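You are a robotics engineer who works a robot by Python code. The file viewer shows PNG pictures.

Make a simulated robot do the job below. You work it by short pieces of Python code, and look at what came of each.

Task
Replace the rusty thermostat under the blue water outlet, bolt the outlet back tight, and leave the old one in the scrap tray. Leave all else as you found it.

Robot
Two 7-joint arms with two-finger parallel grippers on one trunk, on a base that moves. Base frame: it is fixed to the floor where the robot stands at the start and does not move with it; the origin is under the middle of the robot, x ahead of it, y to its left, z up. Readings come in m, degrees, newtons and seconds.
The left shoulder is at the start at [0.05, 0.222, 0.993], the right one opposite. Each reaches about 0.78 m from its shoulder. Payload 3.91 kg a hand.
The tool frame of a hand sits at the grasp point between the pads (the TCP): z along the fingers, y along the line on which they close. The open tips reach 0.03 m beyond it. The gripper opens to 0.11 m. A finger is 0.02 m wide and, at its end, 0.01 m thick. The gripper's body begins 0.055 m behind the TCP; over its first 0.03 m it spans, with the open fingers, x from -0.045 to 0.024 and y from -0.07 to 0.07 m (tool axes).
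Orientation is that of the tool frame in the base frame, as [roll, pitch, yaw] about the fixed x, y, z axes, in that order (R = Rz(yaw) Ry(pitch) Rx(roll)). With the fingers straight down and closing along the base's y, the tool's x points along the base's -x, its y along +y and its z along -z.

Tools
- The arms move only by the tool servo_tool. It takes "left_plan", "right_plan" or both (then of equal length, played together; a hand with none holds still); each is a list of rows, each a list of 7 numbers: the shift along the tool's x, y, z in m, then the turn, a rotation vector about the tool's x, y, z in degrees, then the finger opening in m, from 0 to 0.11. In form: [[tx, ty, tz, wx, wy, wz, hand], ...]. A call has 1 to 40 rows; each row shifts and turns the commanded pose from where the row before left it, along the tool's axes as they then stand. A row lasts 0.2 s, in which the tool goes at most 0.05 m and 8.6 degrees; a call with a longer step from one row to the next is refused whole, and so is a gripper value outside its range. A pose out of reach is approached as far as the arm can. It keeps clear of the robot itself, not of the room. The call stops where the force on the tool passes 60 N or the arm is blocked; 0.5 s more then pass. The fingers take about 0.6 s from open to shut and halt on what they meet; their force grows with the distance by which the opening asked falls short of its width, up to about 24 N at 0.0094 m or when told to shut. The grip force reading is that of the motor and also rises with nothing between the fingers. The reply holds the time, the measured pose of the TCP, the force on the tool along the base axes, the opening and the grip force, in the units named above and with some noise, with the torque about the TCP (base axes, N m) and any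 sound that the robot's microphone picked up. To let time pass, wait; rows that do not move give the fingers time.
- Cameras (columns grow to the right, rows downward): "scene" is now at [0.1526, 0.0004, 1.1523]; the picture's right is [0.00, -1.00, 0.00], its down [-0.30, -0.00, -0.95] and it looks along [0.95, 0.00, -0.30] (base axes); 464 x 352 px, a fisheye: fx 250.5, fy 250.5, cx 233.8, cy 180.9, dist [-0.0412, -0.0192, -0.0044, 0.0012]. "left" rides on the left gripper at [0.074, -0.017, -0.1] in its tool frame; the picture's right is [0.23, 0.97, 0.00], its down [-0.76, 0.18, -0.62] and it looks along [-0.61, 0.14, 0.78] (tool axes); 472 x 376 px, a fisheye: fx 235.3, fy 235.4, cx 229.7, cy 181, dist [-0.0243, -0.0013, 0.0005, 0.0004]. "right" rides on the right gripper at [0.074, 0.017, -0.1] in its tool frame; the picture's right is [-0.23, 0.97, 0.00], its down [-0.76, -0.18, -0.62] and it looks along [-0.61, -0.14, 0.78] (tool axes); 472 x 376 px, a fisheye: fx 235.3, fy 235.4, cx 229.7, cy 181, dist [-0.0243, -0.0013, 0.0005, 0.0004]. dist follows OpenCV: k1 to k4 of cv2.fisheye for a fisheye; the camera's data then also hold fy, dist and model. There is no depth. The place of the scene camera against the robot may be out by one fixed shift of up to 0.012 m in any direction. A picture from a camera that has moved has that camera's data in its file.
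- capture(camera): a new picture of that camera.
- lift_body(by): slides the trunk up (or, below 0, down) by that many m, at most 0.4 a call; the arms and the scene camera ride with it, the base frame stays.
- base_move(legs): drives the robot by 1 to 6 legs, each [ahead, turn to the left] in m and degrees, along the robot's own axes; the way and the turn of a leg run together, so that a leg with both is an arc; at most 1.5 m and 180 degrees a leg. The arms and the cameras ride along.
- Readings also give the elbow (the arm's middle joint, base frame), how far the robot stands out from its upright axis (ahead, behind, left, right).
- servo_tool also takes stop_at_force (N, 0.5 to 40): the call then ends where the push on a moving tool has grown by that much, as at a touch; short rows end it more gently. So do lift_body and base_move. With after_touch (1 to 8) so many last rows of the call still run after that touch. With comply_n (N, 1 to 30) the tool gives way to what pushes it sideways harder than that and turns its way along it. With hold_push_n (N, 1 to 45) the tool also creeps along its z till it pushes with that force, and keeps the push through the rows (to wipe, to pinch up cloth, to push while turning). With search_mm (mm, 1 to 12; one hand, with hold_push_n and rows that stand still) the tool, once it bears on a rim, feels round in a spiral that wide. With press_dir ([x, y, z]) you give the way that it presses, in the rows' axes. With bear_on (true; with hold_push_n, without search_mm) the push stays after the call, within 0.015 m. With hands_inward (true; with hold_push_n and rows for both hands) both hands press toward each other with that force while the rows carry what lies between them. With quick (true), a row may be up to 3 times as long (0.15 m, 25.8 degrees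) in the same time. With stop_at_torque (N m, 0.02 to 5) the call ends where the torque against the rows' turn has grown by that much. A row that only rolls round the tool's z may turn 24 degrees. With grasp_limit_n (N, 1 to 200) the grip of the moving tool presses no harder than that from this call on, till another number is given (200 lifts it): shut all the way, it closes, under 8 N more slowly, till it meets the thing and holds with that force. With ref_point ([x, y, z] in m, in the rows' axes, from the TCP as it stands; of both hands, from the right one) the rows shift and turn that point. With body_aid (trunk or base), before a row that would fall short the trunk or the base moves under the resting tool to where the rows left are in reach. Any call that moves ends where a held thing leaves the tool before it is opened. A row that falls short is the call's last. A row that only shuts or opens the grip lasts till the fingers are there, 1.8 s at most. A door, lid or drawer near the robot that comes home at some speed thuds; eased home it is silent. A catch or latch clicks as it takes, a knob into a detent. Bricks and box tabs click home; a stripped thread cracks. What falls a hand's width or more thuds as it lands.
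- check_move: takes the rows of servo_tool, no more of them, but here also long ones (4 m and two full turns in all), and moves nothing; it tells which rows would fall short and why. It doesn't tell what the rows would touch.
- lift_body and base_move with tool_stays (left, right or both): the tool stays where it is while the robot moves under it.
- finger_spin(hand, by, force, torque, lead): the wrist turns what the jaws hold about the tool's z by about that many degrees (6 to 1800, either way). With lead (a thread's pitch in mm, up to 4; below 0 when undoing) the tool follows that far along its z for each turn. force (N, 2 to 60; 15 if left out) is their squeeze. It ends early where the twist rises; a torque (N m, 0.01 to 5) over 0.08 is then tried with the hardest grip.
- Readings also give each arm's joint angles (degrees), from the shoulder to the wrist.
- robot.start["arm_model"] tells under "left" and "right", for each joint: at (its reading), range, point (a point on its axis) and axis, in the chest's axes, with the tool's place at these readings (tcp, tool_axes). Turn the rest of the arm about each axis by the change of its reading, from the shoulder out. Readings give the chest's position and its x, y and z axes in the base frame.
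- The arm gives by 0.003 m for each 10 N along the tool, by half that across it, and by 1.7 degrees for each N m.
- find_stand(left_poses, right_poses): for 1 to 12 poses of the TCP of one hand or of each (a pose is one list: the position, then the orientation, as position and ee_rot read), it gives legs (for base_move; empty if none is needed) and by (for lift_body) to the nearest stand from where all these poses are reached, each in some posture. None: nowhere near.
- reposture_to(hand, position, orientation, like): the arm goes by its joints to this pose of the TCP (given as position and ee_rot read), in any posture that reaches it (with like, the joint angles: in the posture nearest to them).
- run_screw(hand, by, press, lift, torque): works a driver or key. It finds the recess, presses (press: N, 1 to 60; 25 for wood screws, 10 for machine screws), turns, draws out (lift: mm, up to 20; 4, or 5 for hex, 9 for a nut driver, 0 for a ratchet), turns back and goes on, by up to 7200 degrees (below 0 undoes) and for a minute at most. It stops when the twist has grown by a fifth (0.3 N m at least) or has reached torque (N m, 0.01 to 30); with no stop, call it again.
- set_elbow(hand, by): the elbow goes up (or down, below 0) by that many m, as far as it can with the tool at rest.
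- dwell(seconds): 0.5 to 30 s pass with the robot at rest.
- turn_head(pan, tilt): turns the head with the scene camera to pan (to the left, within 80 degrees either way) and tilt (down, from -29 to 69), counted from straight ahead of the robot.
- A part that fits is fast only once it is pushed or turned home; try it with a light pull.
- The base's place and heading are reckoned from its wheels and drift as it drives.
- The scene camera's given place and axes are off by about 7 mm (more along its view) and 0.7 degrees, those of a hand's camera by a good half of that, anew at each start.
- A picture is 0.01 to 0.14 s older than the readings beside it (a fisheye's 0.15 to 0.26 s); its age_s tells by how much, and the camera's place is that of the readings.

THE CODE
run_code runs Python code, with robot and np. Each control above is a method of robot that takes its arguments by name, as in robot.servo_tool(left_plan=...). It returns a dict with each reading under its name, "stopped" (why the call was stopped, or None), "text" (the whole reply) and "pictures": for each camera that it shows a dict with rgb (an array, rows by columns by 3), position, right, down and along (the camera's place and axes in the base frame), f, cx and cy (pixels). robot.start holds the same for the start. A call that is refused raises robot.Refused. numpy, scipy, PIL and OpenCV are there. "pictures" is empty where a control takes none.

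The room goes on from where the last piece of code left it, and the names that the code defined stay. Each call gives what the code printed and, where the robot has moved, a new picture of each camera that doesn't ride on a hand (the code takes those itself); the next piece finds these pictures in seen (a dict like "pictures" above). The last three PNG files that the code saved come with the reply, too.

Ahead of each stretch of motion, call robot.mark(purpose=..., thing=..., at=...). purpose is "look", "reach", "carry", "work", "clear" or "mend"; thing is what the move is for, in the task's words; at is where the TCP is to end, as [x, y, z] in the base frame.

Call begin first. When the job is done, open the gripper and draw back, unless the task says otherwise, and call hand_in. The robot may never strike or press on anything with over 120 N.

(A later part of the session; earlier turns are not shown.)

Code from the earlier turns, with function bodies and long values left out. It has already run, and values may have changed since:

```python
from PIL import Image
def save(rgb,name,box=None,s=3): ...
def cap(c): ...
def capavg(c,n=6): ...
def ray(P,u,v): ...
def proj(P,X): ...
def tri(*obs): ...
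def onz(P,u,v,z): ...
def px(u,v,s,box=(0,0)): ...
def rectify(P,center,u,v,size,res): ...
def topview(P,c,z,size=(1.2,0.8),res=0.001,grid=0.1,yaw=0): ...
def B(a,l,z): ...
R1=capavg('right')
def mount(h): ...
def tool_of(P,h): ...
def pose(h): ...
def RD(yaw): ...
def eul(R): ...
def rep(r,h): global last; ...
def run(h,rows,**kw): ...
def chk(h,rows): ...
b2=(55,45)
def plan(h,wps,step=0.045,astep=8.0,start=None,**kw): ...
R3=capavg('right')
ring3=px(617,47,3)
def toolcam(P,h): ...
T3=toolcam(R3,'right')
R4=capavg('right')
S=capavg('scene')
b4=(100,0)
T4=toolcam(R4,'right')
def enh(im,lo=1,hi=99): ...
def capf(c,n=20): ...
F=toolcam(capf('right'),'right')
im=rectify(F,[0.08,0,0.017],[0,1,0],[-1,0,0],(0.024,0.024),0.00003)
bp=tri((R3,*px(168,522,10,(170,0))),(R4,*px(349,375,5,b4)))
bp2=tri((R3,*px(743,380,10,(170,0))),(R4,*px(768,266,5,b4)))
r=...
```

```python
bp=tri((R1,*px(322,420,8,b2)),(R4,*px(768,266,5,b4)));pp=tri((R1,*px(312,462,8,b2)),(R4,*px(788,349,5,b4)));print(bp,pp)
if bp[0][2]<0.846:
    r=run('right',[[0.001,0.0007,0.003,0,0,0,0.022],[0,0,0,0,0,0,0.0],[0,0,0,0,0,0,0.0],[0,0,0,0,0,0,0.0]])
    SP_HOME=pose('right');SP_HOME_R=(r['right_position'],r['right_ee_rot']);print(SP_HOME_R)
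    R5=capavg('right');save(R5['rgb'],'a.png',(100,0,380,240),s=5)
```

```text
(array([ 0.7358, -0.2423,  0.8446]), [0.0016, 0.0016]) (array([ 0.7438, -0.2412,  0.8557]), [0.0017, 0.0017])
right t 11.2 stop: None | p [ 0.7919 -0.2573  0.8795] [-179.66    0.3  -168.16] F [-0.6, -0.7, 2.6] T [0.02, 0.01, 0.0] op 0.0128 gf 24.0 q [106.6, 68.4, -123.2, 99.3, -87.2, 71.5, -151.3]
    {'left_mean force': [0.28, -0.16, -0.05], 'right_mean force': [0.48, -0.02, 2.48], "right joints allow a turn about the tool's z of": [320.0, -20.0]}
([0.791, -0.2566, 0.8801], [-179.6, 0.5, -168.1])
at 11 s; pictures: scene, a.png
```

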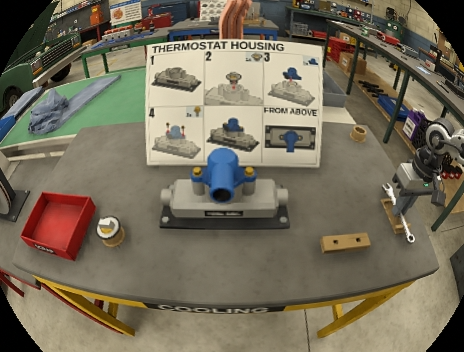

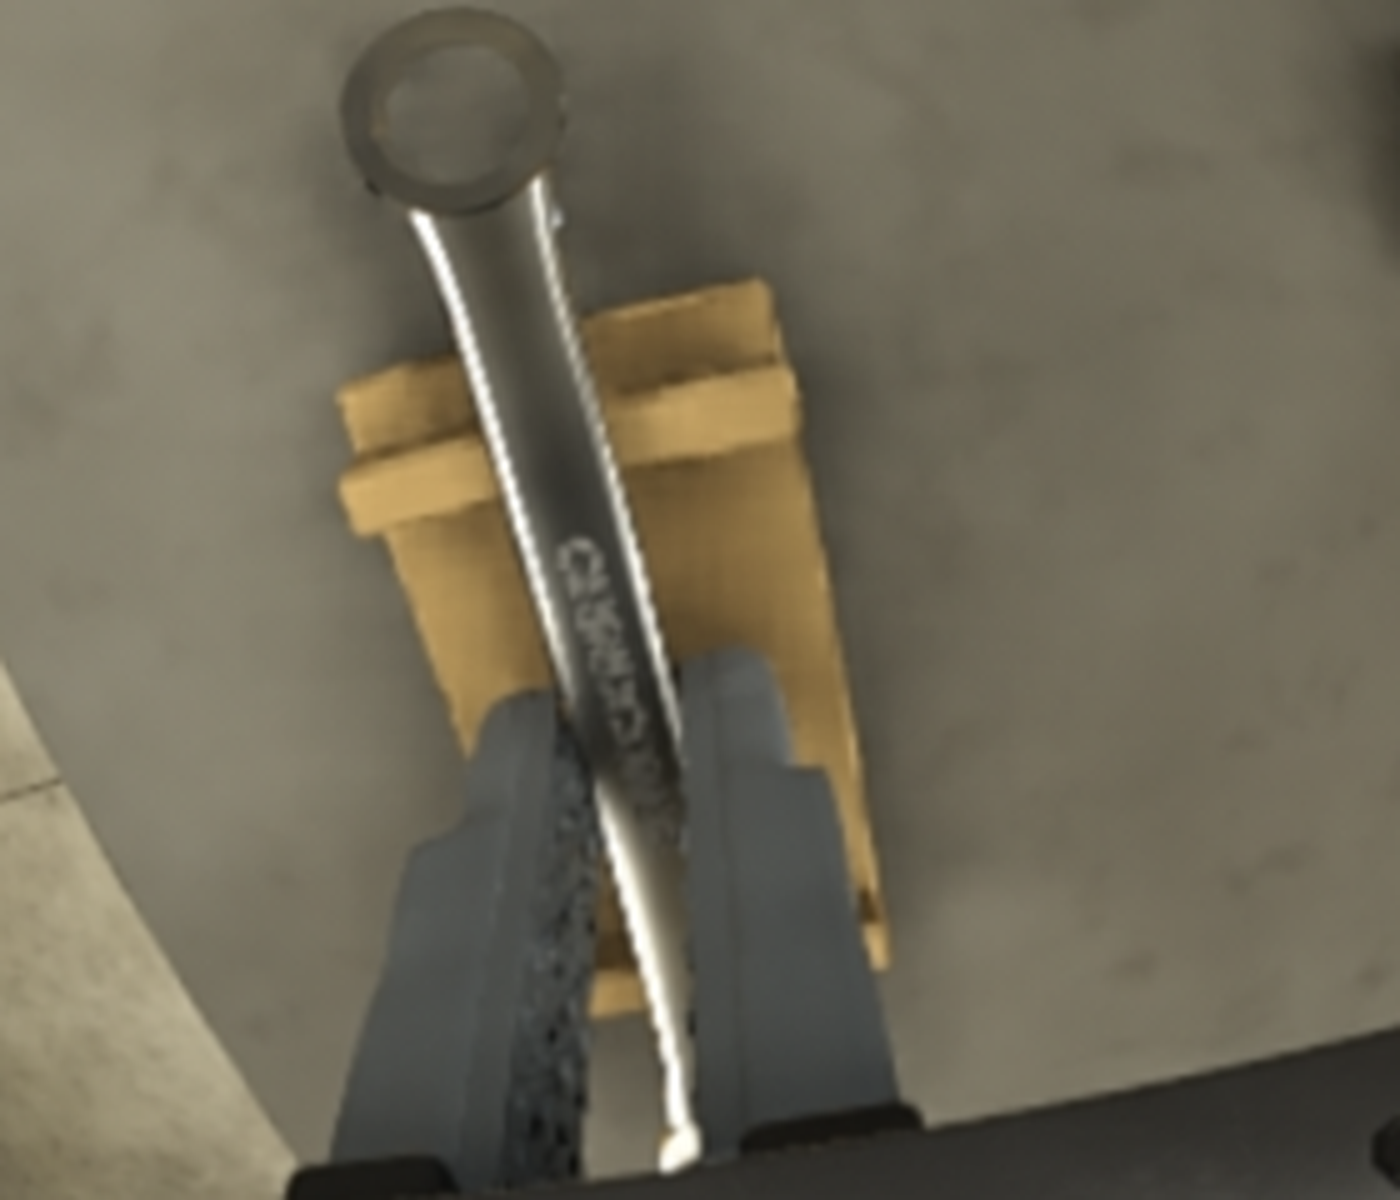

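```python
RING=np.array([0.0795,0.0003,0.016])
def ringpose(c,yaw): 
    R=RD(yaw);return (np.array(c)-R@RING,R)
p,R=pose('right')
tgt=ringpose([0.7555,0.091,0.99],80)
rows=plan('right',[(p+[0,0,0.06],R),(tgt[0]+[0,-0.05,0.01],RD(98)),tgt],blend=0.04)
chk('right',rows)
robot.mark(purpose='carry',thing='spanner to the right bolt of the outlet',at=list(tgt[0]+[0,0,-0.05]))
r=run('right',rows);print(r['right_position'])
R6=capavg('right');save(R6['rgb'],'a.png',(100,0,380,240),s=5)
S=capavg('scene');save(S['rgb'],'b.png',(160,90,330,230),s=6)
```

```text
17 every row is in reach
right t 13.4 stop: stopped in row 10 (right hand): the held thing left the tool; the commanded pose is now the measured one | p [ 0.7606 -0.1279  0.9849] [-1.7972e+02  1.3000e-01  1.3654e+02] F [0.4, 0.1, -0.4] T [-0.02, -0.03, -0.02] op 0.0 gf 18.8 q [116.7, 54.0, -115.7, 108.3, -76.4, 82.3, -74.8]
    {"right joints allow a turn about the tool's z of": [250.0, -90.0], 'heard': 'thud', 'stopped in row 10 (right hand)': 'the held thing left the tool; the commanded pose is now the measured one'}
[0.7622, -0.1262, 0.9856]
at 13 s; pictures: scene, a.png, b.png
```

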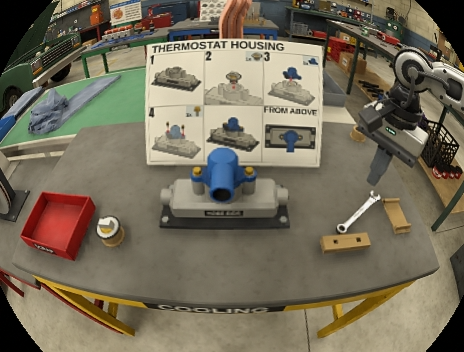

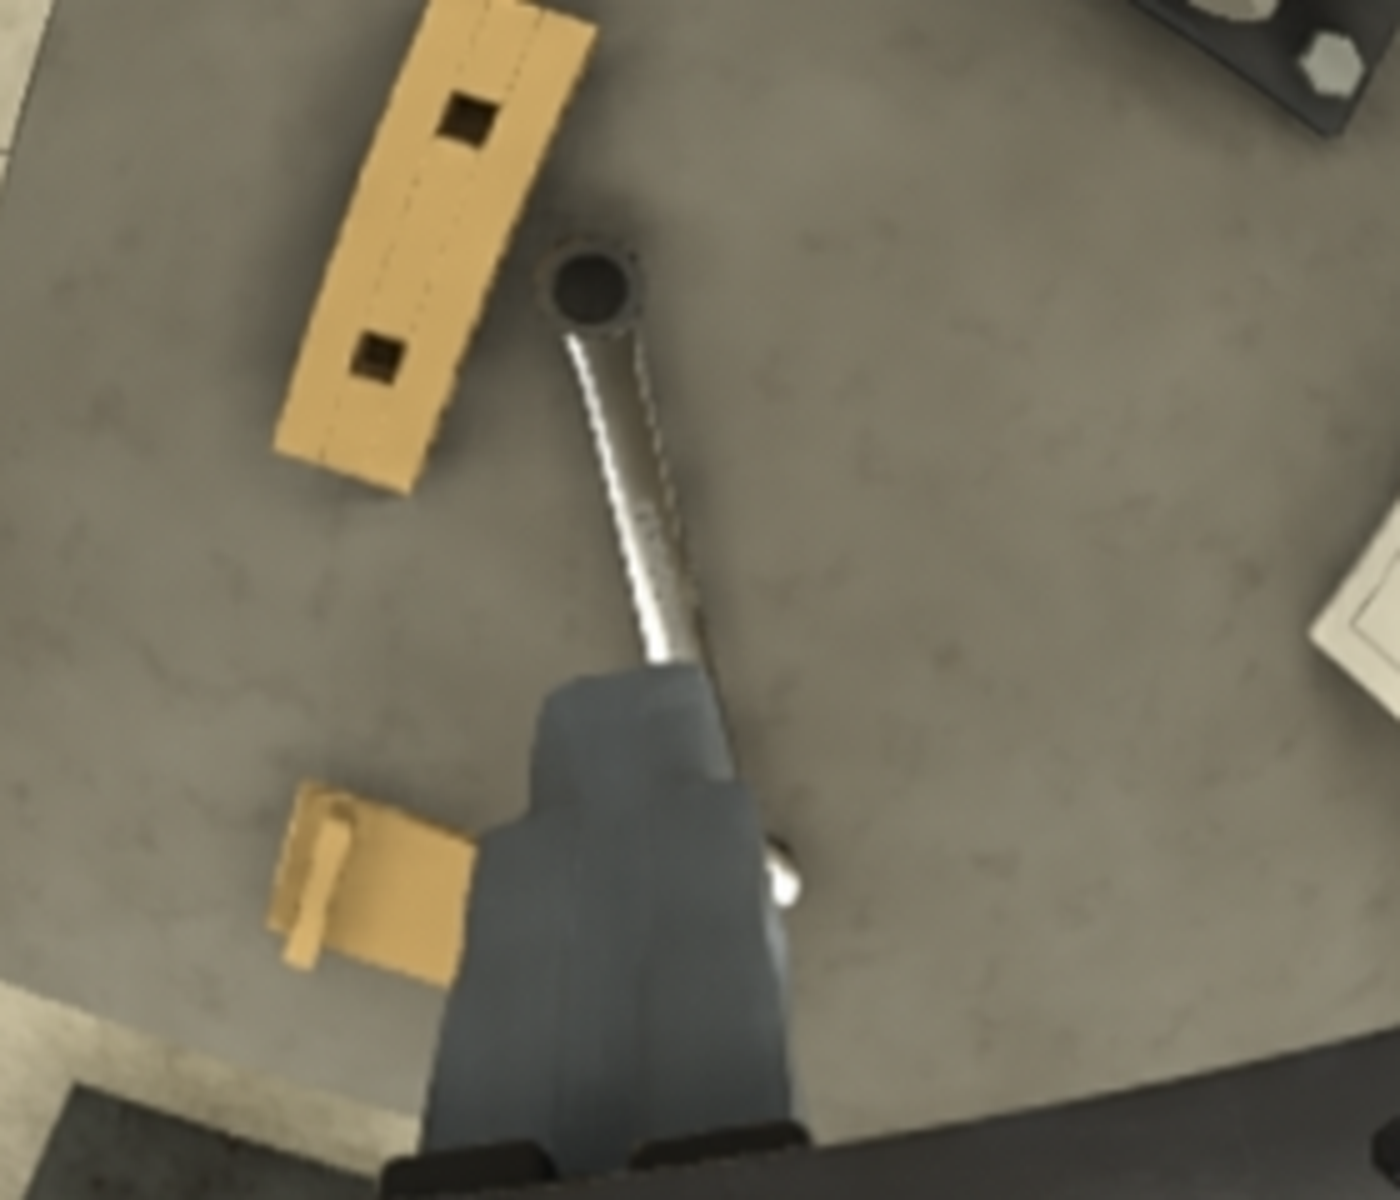

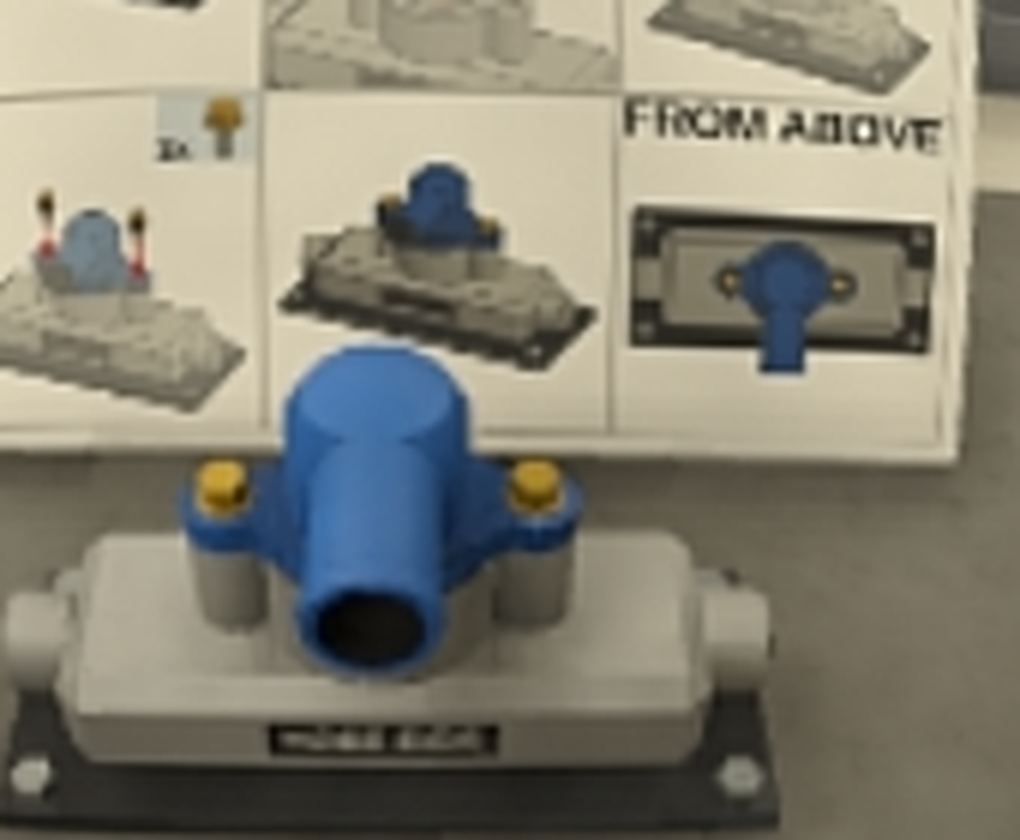

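```python
S6=capavg('scene',10);save(S6['rgb'],'a.png',(310,175,420,260),s=10)
print('holeR',tri((R3,*px(1104,54,3)),(R6,*px(378,358,5,b4)),(R1,*px(623,246,8,b2))))
print('holeL',tri((R3,*px(1228,67,3)),(R6,*px(467,120,5,b4)),(R1,*px(811,176,8,b2))))
print('pb',tri((R3,*px(1375,235,3)),(R1,*px(427,162,2)),(R6,*px(1332,62,5,b4))))
print('post',tri((R4,*px(347,457,5,b4)),(R6,*px(283,962,5,b4))),tri((R4,*px(788,349,5,b4)),(R6,*px(326,815,5,b4))))
print('plate',tri((R4,*px(349,375,5,b4)),(R6,*px(267,922,5,b4))),tri((R4,*px(768,266,5,b4)),(R6,*px(303,790,5,b4))))
print(onz(R6,*px(591,288,5,b4),0.843),onz(R6,*px(675,650,5,b4),0.841))
save(R5['rgb'],'b.png',(170,110,280,240),s=9)
save(R6['rgb'],'c.png',(140,110,280,240),s=8)
```

```text
holeR (array([ 0.7006, -0.1353,  0.8577]), [0.0013, 0.0039, 0.0036])
holeL (array([ 0.6906, -0.0856,  0.859 ]), [0.0019, 0.0041, 0.0035])
pb (array([0.7483, 0.0108, 0.8827]), [0.0286, 0.0248, 0.0504])
post (array([ 0.7497, -0.2894,  0.8562]), [0.0028, 0.0028]) (array([ 0.7407, -0.2408,  0.852 ]), [0.0022, 0.0022])
plate (array([ 0.7425, -0.2918,  0.8421]), [0.0033, 0.0033]) (array([ 0.7325, -0.2425,  0.8444]), [0.0017, 0.0017])
[ 0.7278 -0.1007  0.843 ] [ 0.7888 -0.1615  0.841 ]
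at 13 s; pictures: a.png, b.png, c.png
```

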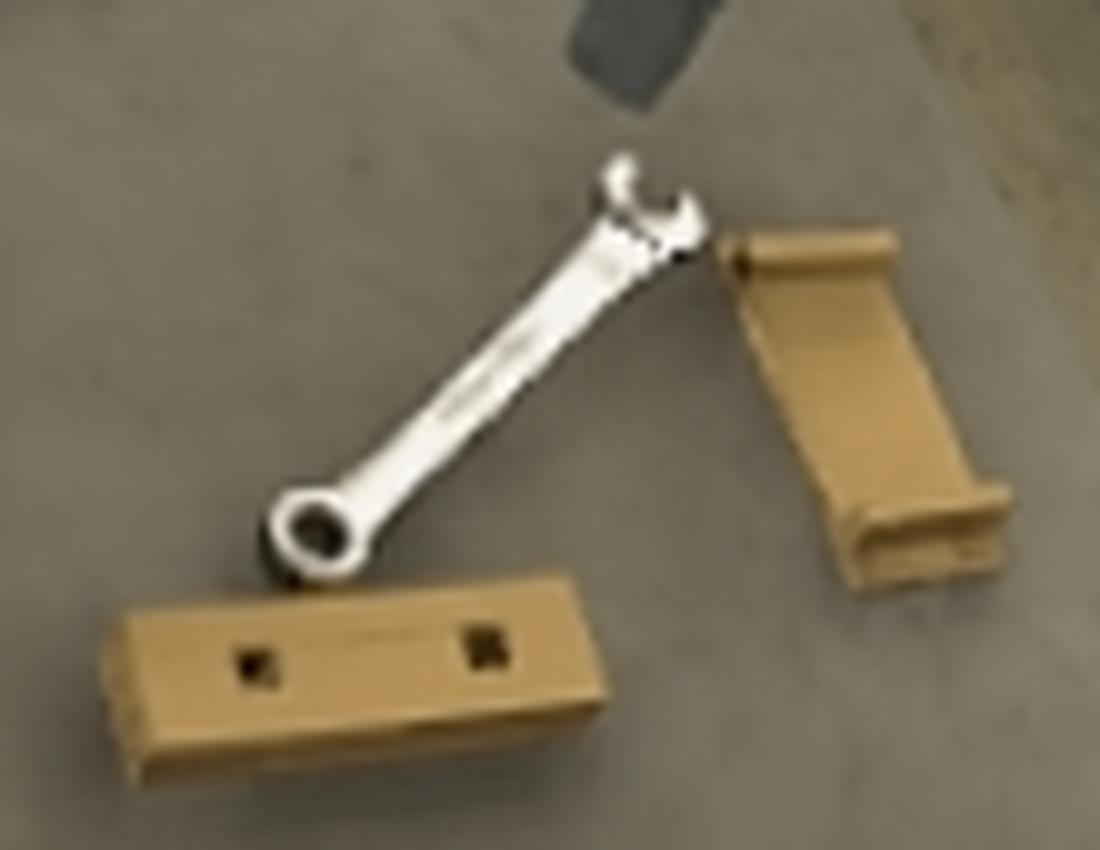

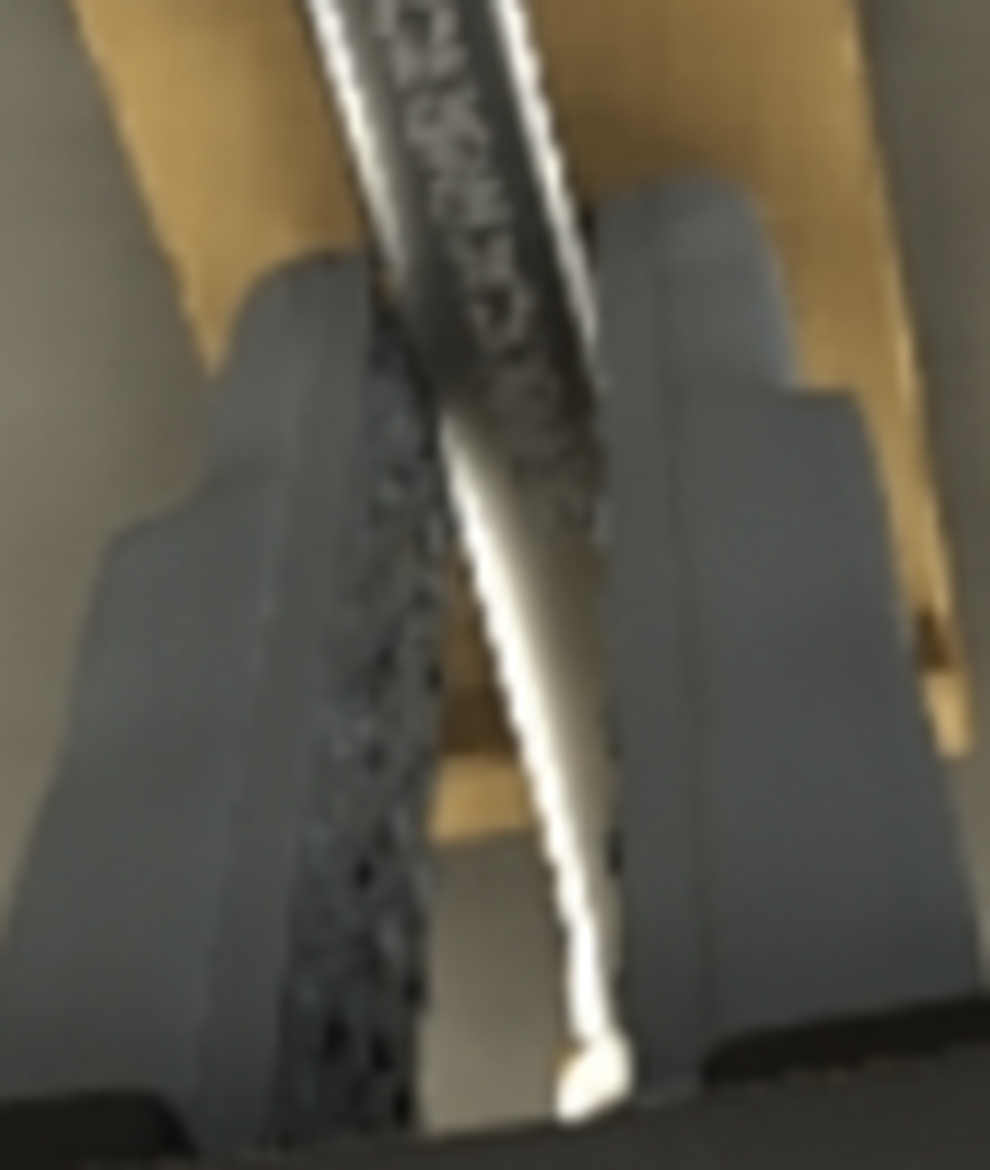

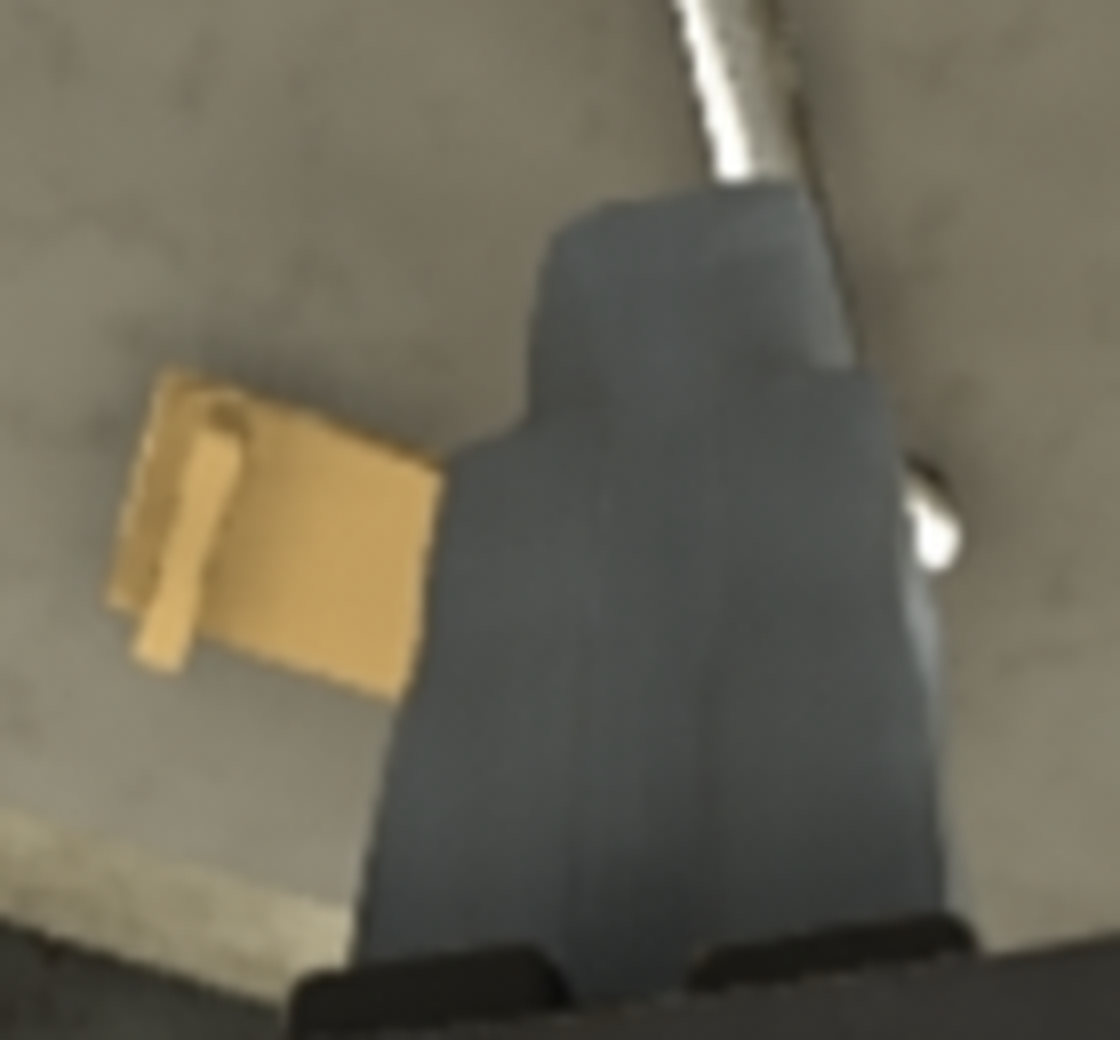

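```python
b6=(310,175)
HR=np.array([0.7015,-0.1382,0.858]);HL=np.array([0.6911,-0.0888,0.858])
o1=HR-onz(S6,*px(487,648,10,b6),0.858);o2=HL-onz(S6,*px(258,667,10,b6),0.858);print(o1,o2)
off=(o1+o2)/2
a=onz(S6,*px(319,532,10,b6),0.845)+off;b=onz(S6,*px(640,222,10,b6),0.843)+off
d=(b-a)/np.linalg.norm(b-a);yaw=np.degrees(np.arctan2(-d[1],-d[0]));g=a+d*0.078;print(a,b,yaw,g)
robot.mark(purpose='mend',thing='spanner that slipped onto the bench',at=[g[0],g[1],0.868])
r=run('right',plan('right',[([g[0],g[1],0.888],yaw)],step=0.03,op=0.035,opfrac=(0,0.5)));print(r['right_position'])
R7=capavg('right');save(R7['rgb'],'a.png',(100,0,380,240),s=5)
```

```text
[ 0.0025 -0.0038  0.    ] [ 0.0021 -0.0048  0.    ]
[ 0.7347 -0.1082  0.845 ] [ 0.8398 -0.205   0.843 ] 137.35407304237305 [ 0.79206761 -0.16103716  0.84390832]
right t 14.8 stop: None | p [ 0.7934 -0.1592  0.8885] [-1.7995e+02 -1.0000e-01  1.3743e+02] F [-0.7, 0.6, 0.3] T [-0.01, 0.02, -0.01] op 0.0355 gf 0.1 q [104.0, 54.9, -119.1, 100.4, -84.8, 71.4, -83.0]
    {"right joints allow a turn about the tool's z of": [260.0, -90.0]}
[0.7941, -0.1592, 0.8885]
at 15 s; pictures: scene, a.png
```

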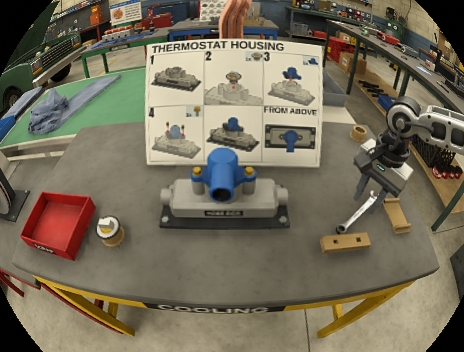

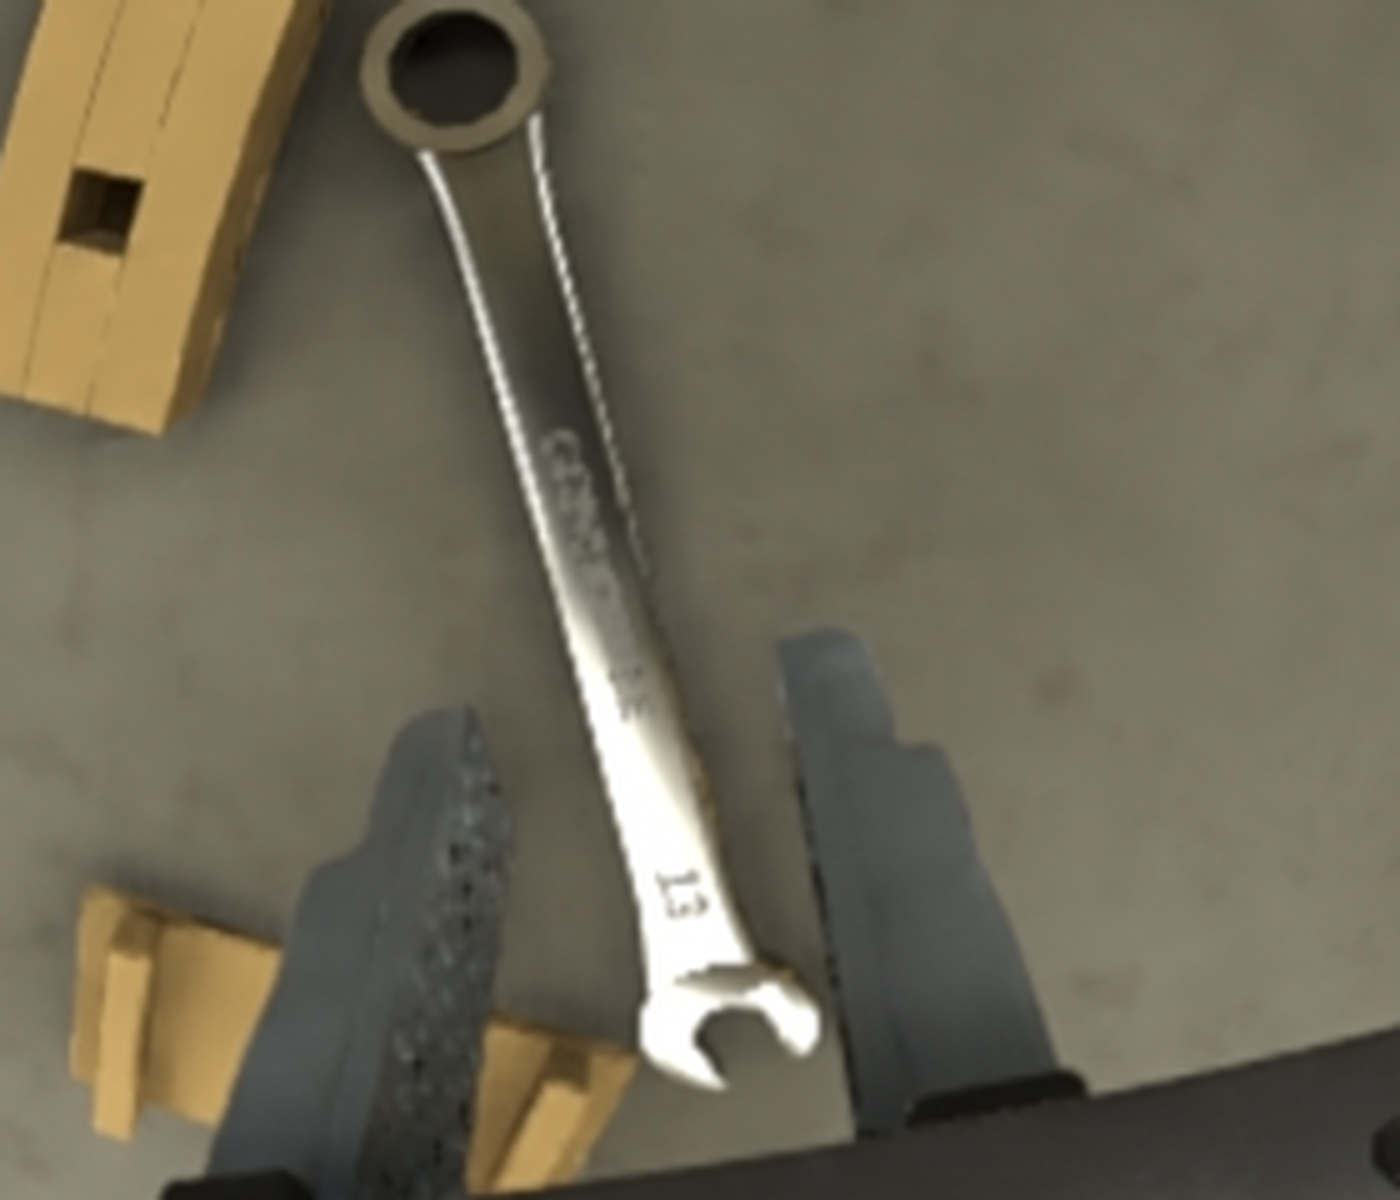

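```python
T7=toolcam(R7,'right')
for z in(0.04,0.045,0.05):
    g=onz(T7,*px(455,68,5,b4),z-0.002);n=onz(T7,*px(681,895,5,b4),z);print(z,g,n,np.linalg.norm(g-n),onz(T7,*px(725,1087,5,b4),z))
g=onz(T7,*px(455,68,5,b4),0.044);n=onz(T7,*px(681,895,5,b4),0.046)
dy=np.interp(0,[n[0],g[0]],[n[1],g[1]])+0.0005;dx=g[0]-0.079;da=np.degrees(np.arctan2(g[1]-n[1],g[0]-n[0]))-0.5
print(dx,dy,da)
print('post',tri((R4,*px(347,457,5,b4)),(R7,*px(94,1130,5,b4))),tri((R4,*px(788,349,5,b4)),(R7,*px(110,948,5,b4))))
print('plate',tri((R4,*px(349,375,5,b4)),(R7,*px(72,1075,5,b4))),tri((R4,*px(768,266,5,b4)),(R7,*px(82,900,5,b4))))
rows=[[dx/2,dy/2,0.005,0,0,da/2,0.028]]*2+[[0,0,0.002,0,0,0,0.028]]*2+[[0,0,0.001,0,0,0,0.028]]*16
r=run('right',rows,stop_at_force=4);print(r['right_position'])
R8=capavg('right');save(R8['rgb'],'a.png',(100,0,380,240),s=5)
```

```text
0.04 [ 0.0864 -0.0018  0.038 ] [-0.0334 -0.0031  0.04  ] 0.11982374555988476 [-0.0769 -0.0045  0.04  ]
0.045 [ 0.0869 -0.0025  0.043 ] [-0.0373 -0.0038  0.045 ] 0.12422290449027507 [-0.0823 -0.0053  0.045 ]
0.05 [ 0.0873 -0.0032  0.048 ] [-0.0411 -0.0045  0.05  ] 0.12842215540941526 [-0.0876 -0.0061  0.05  ]
0.007999999999999993 -0.0030352 0.050022587046949174
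post (array([ 0.7529, -0.2907,  0.8545]), [0.0001, 0.0001]) (array([ 0.7426, -0.2413,  0.8543]), [0.0002, 0.0002])
plate (array([ 0.7449, -0.292 ,  0.8439]), [0.0005, 0.0005]) (array([ 0.7343, -0.2428,  0.846 ]), [0.0003, 0.0003])
right t 17.8 stop: stopped in row 12 (right hand): the force on the tool changed by as much as was asked; the commanded pose now lies on the row's line, as far along as the tool got | p [ 0.7861 -0.1559  0.8704] [-1.7994e+02 -1.5000e-01  1.3741e+02] F [1.0, -0.6, 0.3] T [-0.02, 0.01, 0.0] op 0.0283 gf 0.1 q [102.8, 54.6, -121.0, 101.8, -86.5, 68.6, -81.1]
    {"right joints allow a turn about the tool's z of": [250.0, -90.0], 'stopped in row 12 (right hand)': "the force on the tool changed by as much as was asked; the commanded pose now lies on the row's line, as far along as the tool got"}
[0.786, -0.1562, 0.8702]
at 18 s; pictures: scene, a.png
```

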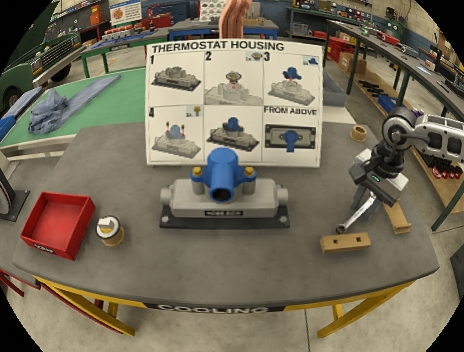

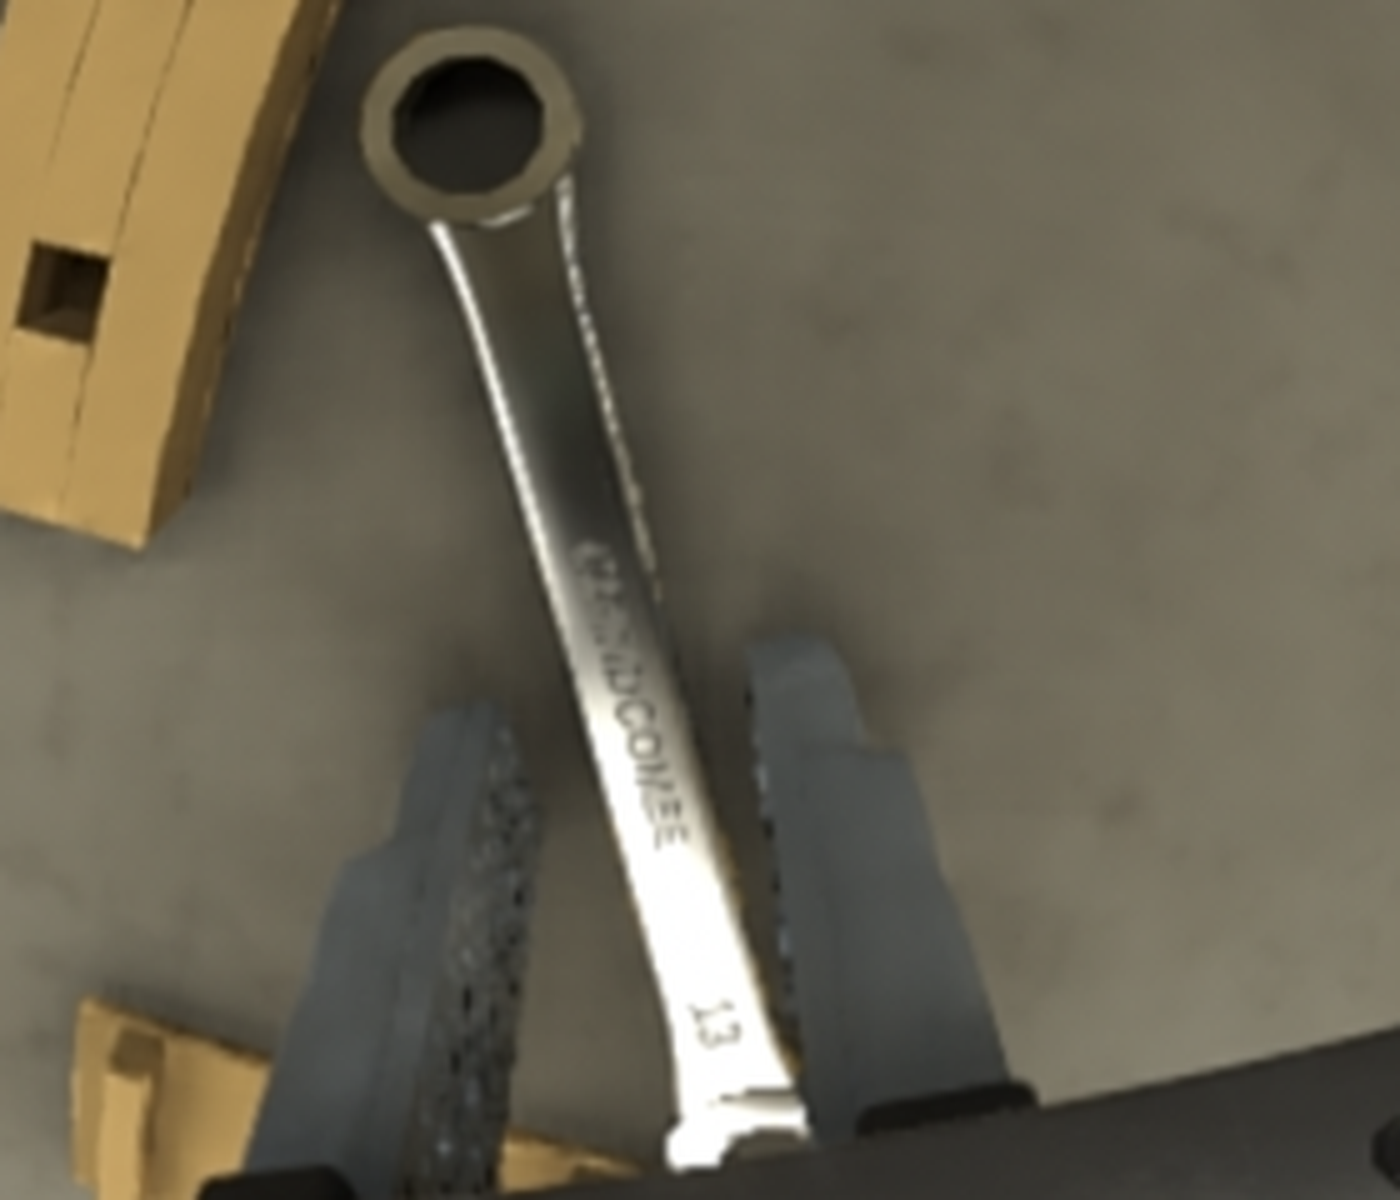

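```python
r=run('right',[[0,0,0,0,0,0,0.0]]*3,grasp_limit_n=12)
Ra=capavg('right')
r=run('right',[[0,0,-0.003,0,0,0,0],[0,0,-0.006,0,0,0,0],[0,0,-0.007,0,0,0,0],[0,0,-0.006,0,0,0,0],[0,0,-0.003,0,0,0,0]]+[[0]*7]*3)
Rb=capavg('right')
save(np.hstack([Ra['rgb'][:240,150:290],Rb['rgb'][:240,150:290]]),'a.png',s=5)
```

```text
right t 19.1 stop: None | p [ 0.7856 -0.1576  0.8696] [ 1.7999e+02 -1.3000e-01  1.3729e+02] F [0.4, 0.0, -0.6] T [0.02, 0.01, -0.01] op 0.0132 gf 10.8 q [102.8, 54.7, -120.9, 101.7, -86.5, 68.7, -81.2]
    {'left_mean force': [-0.02, 0.12, -0.09], 'right_mean force': [0.14, 0.14, 0.13], "right joints allow a turn about the tool's z of": [250.0, -90.0]}
right t 20.8 stop: None | p [ 0.7864 -0.1587  0.8944] [-179.95   -0.18  137.4 ] F [-0.6, -0.6, -0.8] T [-0.02, -0.04, 0.01] op 0.0132 gf 10.6 q [105.4, 55.8, -119.5, 102.8, -84.8, 72.0, -81.6]
    {'left_mean force': [0.1, -0.18, -0.25], 'right_mean force': [-0.09, -0.32, -0.56], "right joints allow a turn about the tool's z of": [250.0, -90.0]}
at 21 s; pictures: scene, a.png
```

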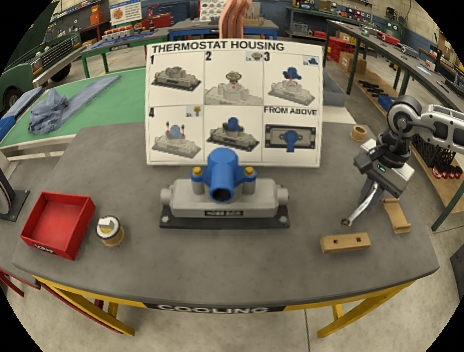

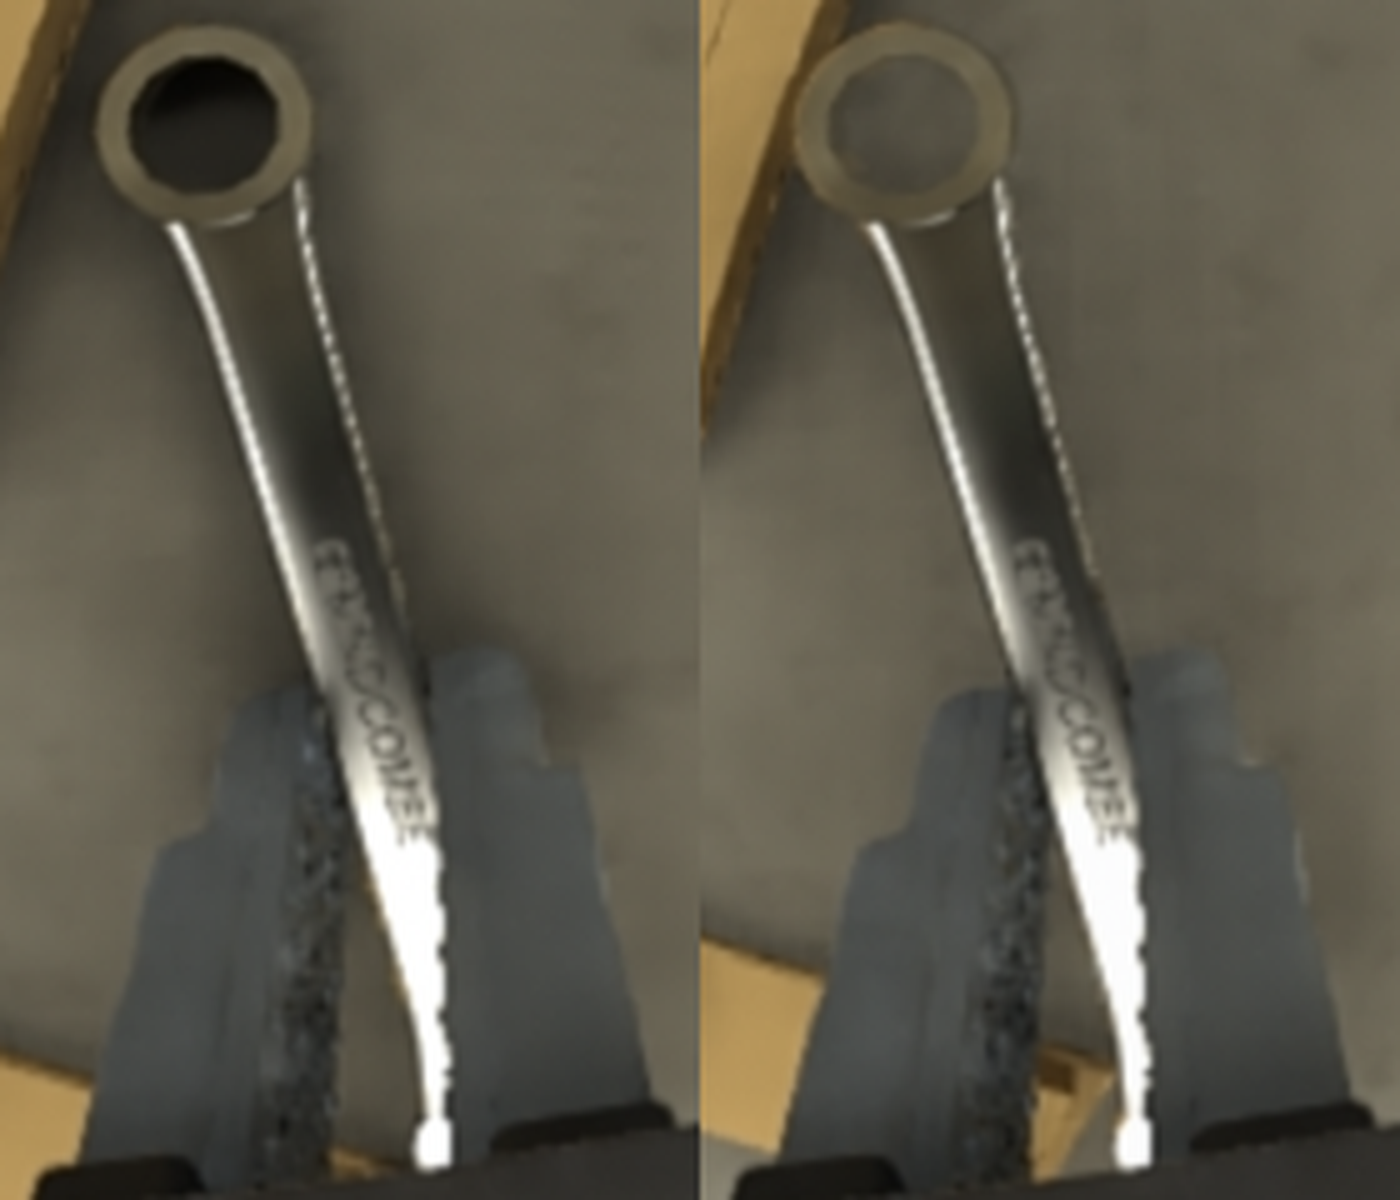

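```python
robot.mark(purpose='mend',thing='spanner, to its rest for a deeper grip',at=[0.7895,-0.2577,0.875])
r=run('right',plan('right',[([0.7895,-0.2577,0.895],191.8),([0.7895,-0.2577,0.888],191.8)],step=0.012,astep=5,blend=0.008))
Rc=capavg('right')
if not r['stopped']:
    r=run('right',[[0,0,0.001,0,0,0,0]]*10,stop_at_force=3);print(r['right_position'])
Rd=capavg('right')
save(np.hstack([Rc['rgb'][:240,150:290],Rd['rgb'][:240,150:290]]),'a.png',s=5)
```

```text
right t 23.9 stop: None | p [ 0.7891 -0.2573  0.891 ] [-1.7999e+02  1.2000e-01 -1.6848e+02] F [0.2, -0.1, -1.1] T [-0.03, 0.0, 0.04] op 0.0132 gf 10.1 q [105.6, 69.6, -119.6, 100.2, -87.3, 74.3, -150.9]
    {"right joints allow a turn about the tool's z of": [320.0, -20.0]}
right t 26.4 stop: stopped in row 10 (right hand): the force on the tool changed by as much as was asked; the commanded pose now lies on the row's line, as far along as the tool got | p [ 0.7907 -0.2554  0.8829] [-1.7998e+02  1.5000e-01 -1.6850e+02] F [-0.5, -0.2, 0.4] T [0.01, -0.03, 0.02] op 0.0132 gf 11.2 q [104.5, 69.3, -119.7, 99.8, -87.7, 73.1, -150.8]
    {"right joints allow a turn about the tool's z of": [320.0, -20.0], 'stopped in row 10 (right hand)': "the force on the tool changed by as much as was asked; the commanded pose now lies on the row's line, as far along as the tool got"}
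[0.7892, -0.2547, 0.8825]
at 26 s; pictures: scene, a.png
```

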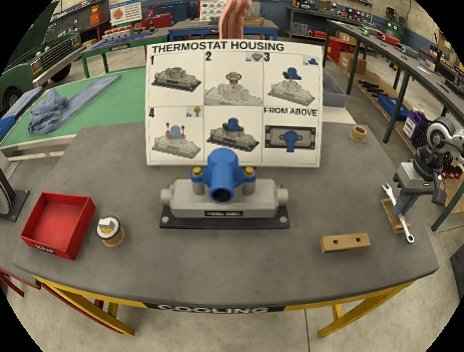

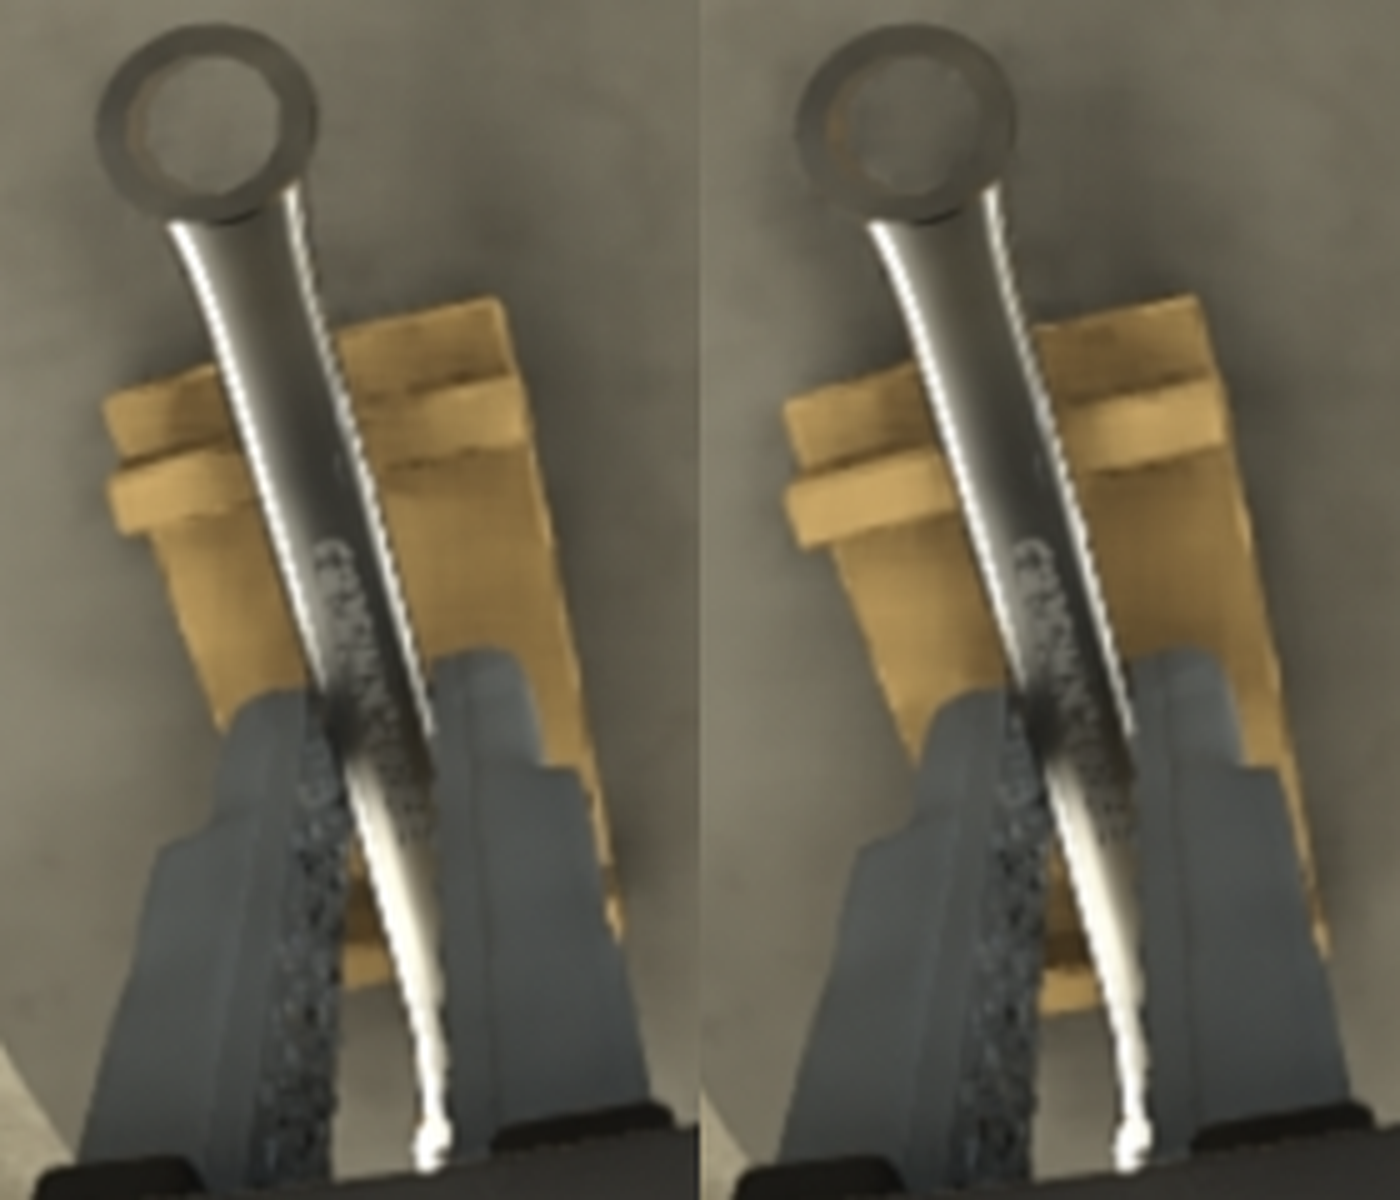

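```python
r=run('right',[[0,0,0,0,0,0,0.022]])
r=run('right',[[0,0,0.002,0,0,0,0.022]]*2+[[0,0,0.001,0,0,0,0.022]]*8,stop_at_force=3);print(r['right_position'])
r=run('right',[[0,0,-0.0005,0,0,0,0.022]]+[[0]*7]*3,grasp_limit_n=14);print(r['right_position'])
SP_HOME=pose('right')
Re=capavg('right');save(Re['rgb'],'a.png',(100,0,380,240),s=5)
```

```text
right t 27.0 stop: None | p [ 0.7887 -0.2571  0.883 ] [ 179.98    0.23 -168.57] F [0.6, 0.1, -0.1] T [-0.03, 0.0, -0.03] op 0.0221 gf 0.0 q [104.5, 69.4, -119.7, 100.0, -87.8, 73.1, -150.7]
    {'left_mean force': [-0.1, -0.04, 0.31], 'right_mean force': [-0.01, -0.28, 0.07], "right joints allow a turn about the tool's z of": [320.0, -20.0]}
right t 29.3 stop: stopped in row 9 (right hand): the force on the tool changed by as much as was asked; the commanded pose now lies on the row's line, as far along as the tool got | p [ 0.7889 -0.2569  0.8737] [-1.7992e+02  1.6000e-01 -1.6849e+02] F [0.4, -0.2, 0.4] T [0.04, -0.05, -0.04] op 0.0221 gf 0.0 q [103.2, 69.1, -119.9, 99.6, -88.3, 71.9, -150.6]
    {"right joints allow a turn about the tool's z of": [320.0, -20.0], 'stopped in row 9 (right hand)': "the force on the tool changed by as much as was asked; the commanded pose now lies on the row's line, as far along as the tool got"}
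[0.7886, -0.255, 0.8739]
right t 30.6 stop: None | p [ 0.7874 -0.2561  0.8742] [-179.99    0.19 -168.46] F [-0.1, -0.1, 0.2] T [-0.01, 0.0, 0.02] op 0.0129 gf 14.1 q [103.2, 69.3, -119.8, 99.8, -88.3, 71.9, -150.5]
    {'left_mean force': [0.34, -0.05, -0.18], 'right_mean force': [0.41, 0.09, 0.0], "right joints allow a turn about the tool's z of": [320.0, -20.0]}
[0.7876, -0.2548, 0.8737]
at 31 s; pictures: scene, a.png
```

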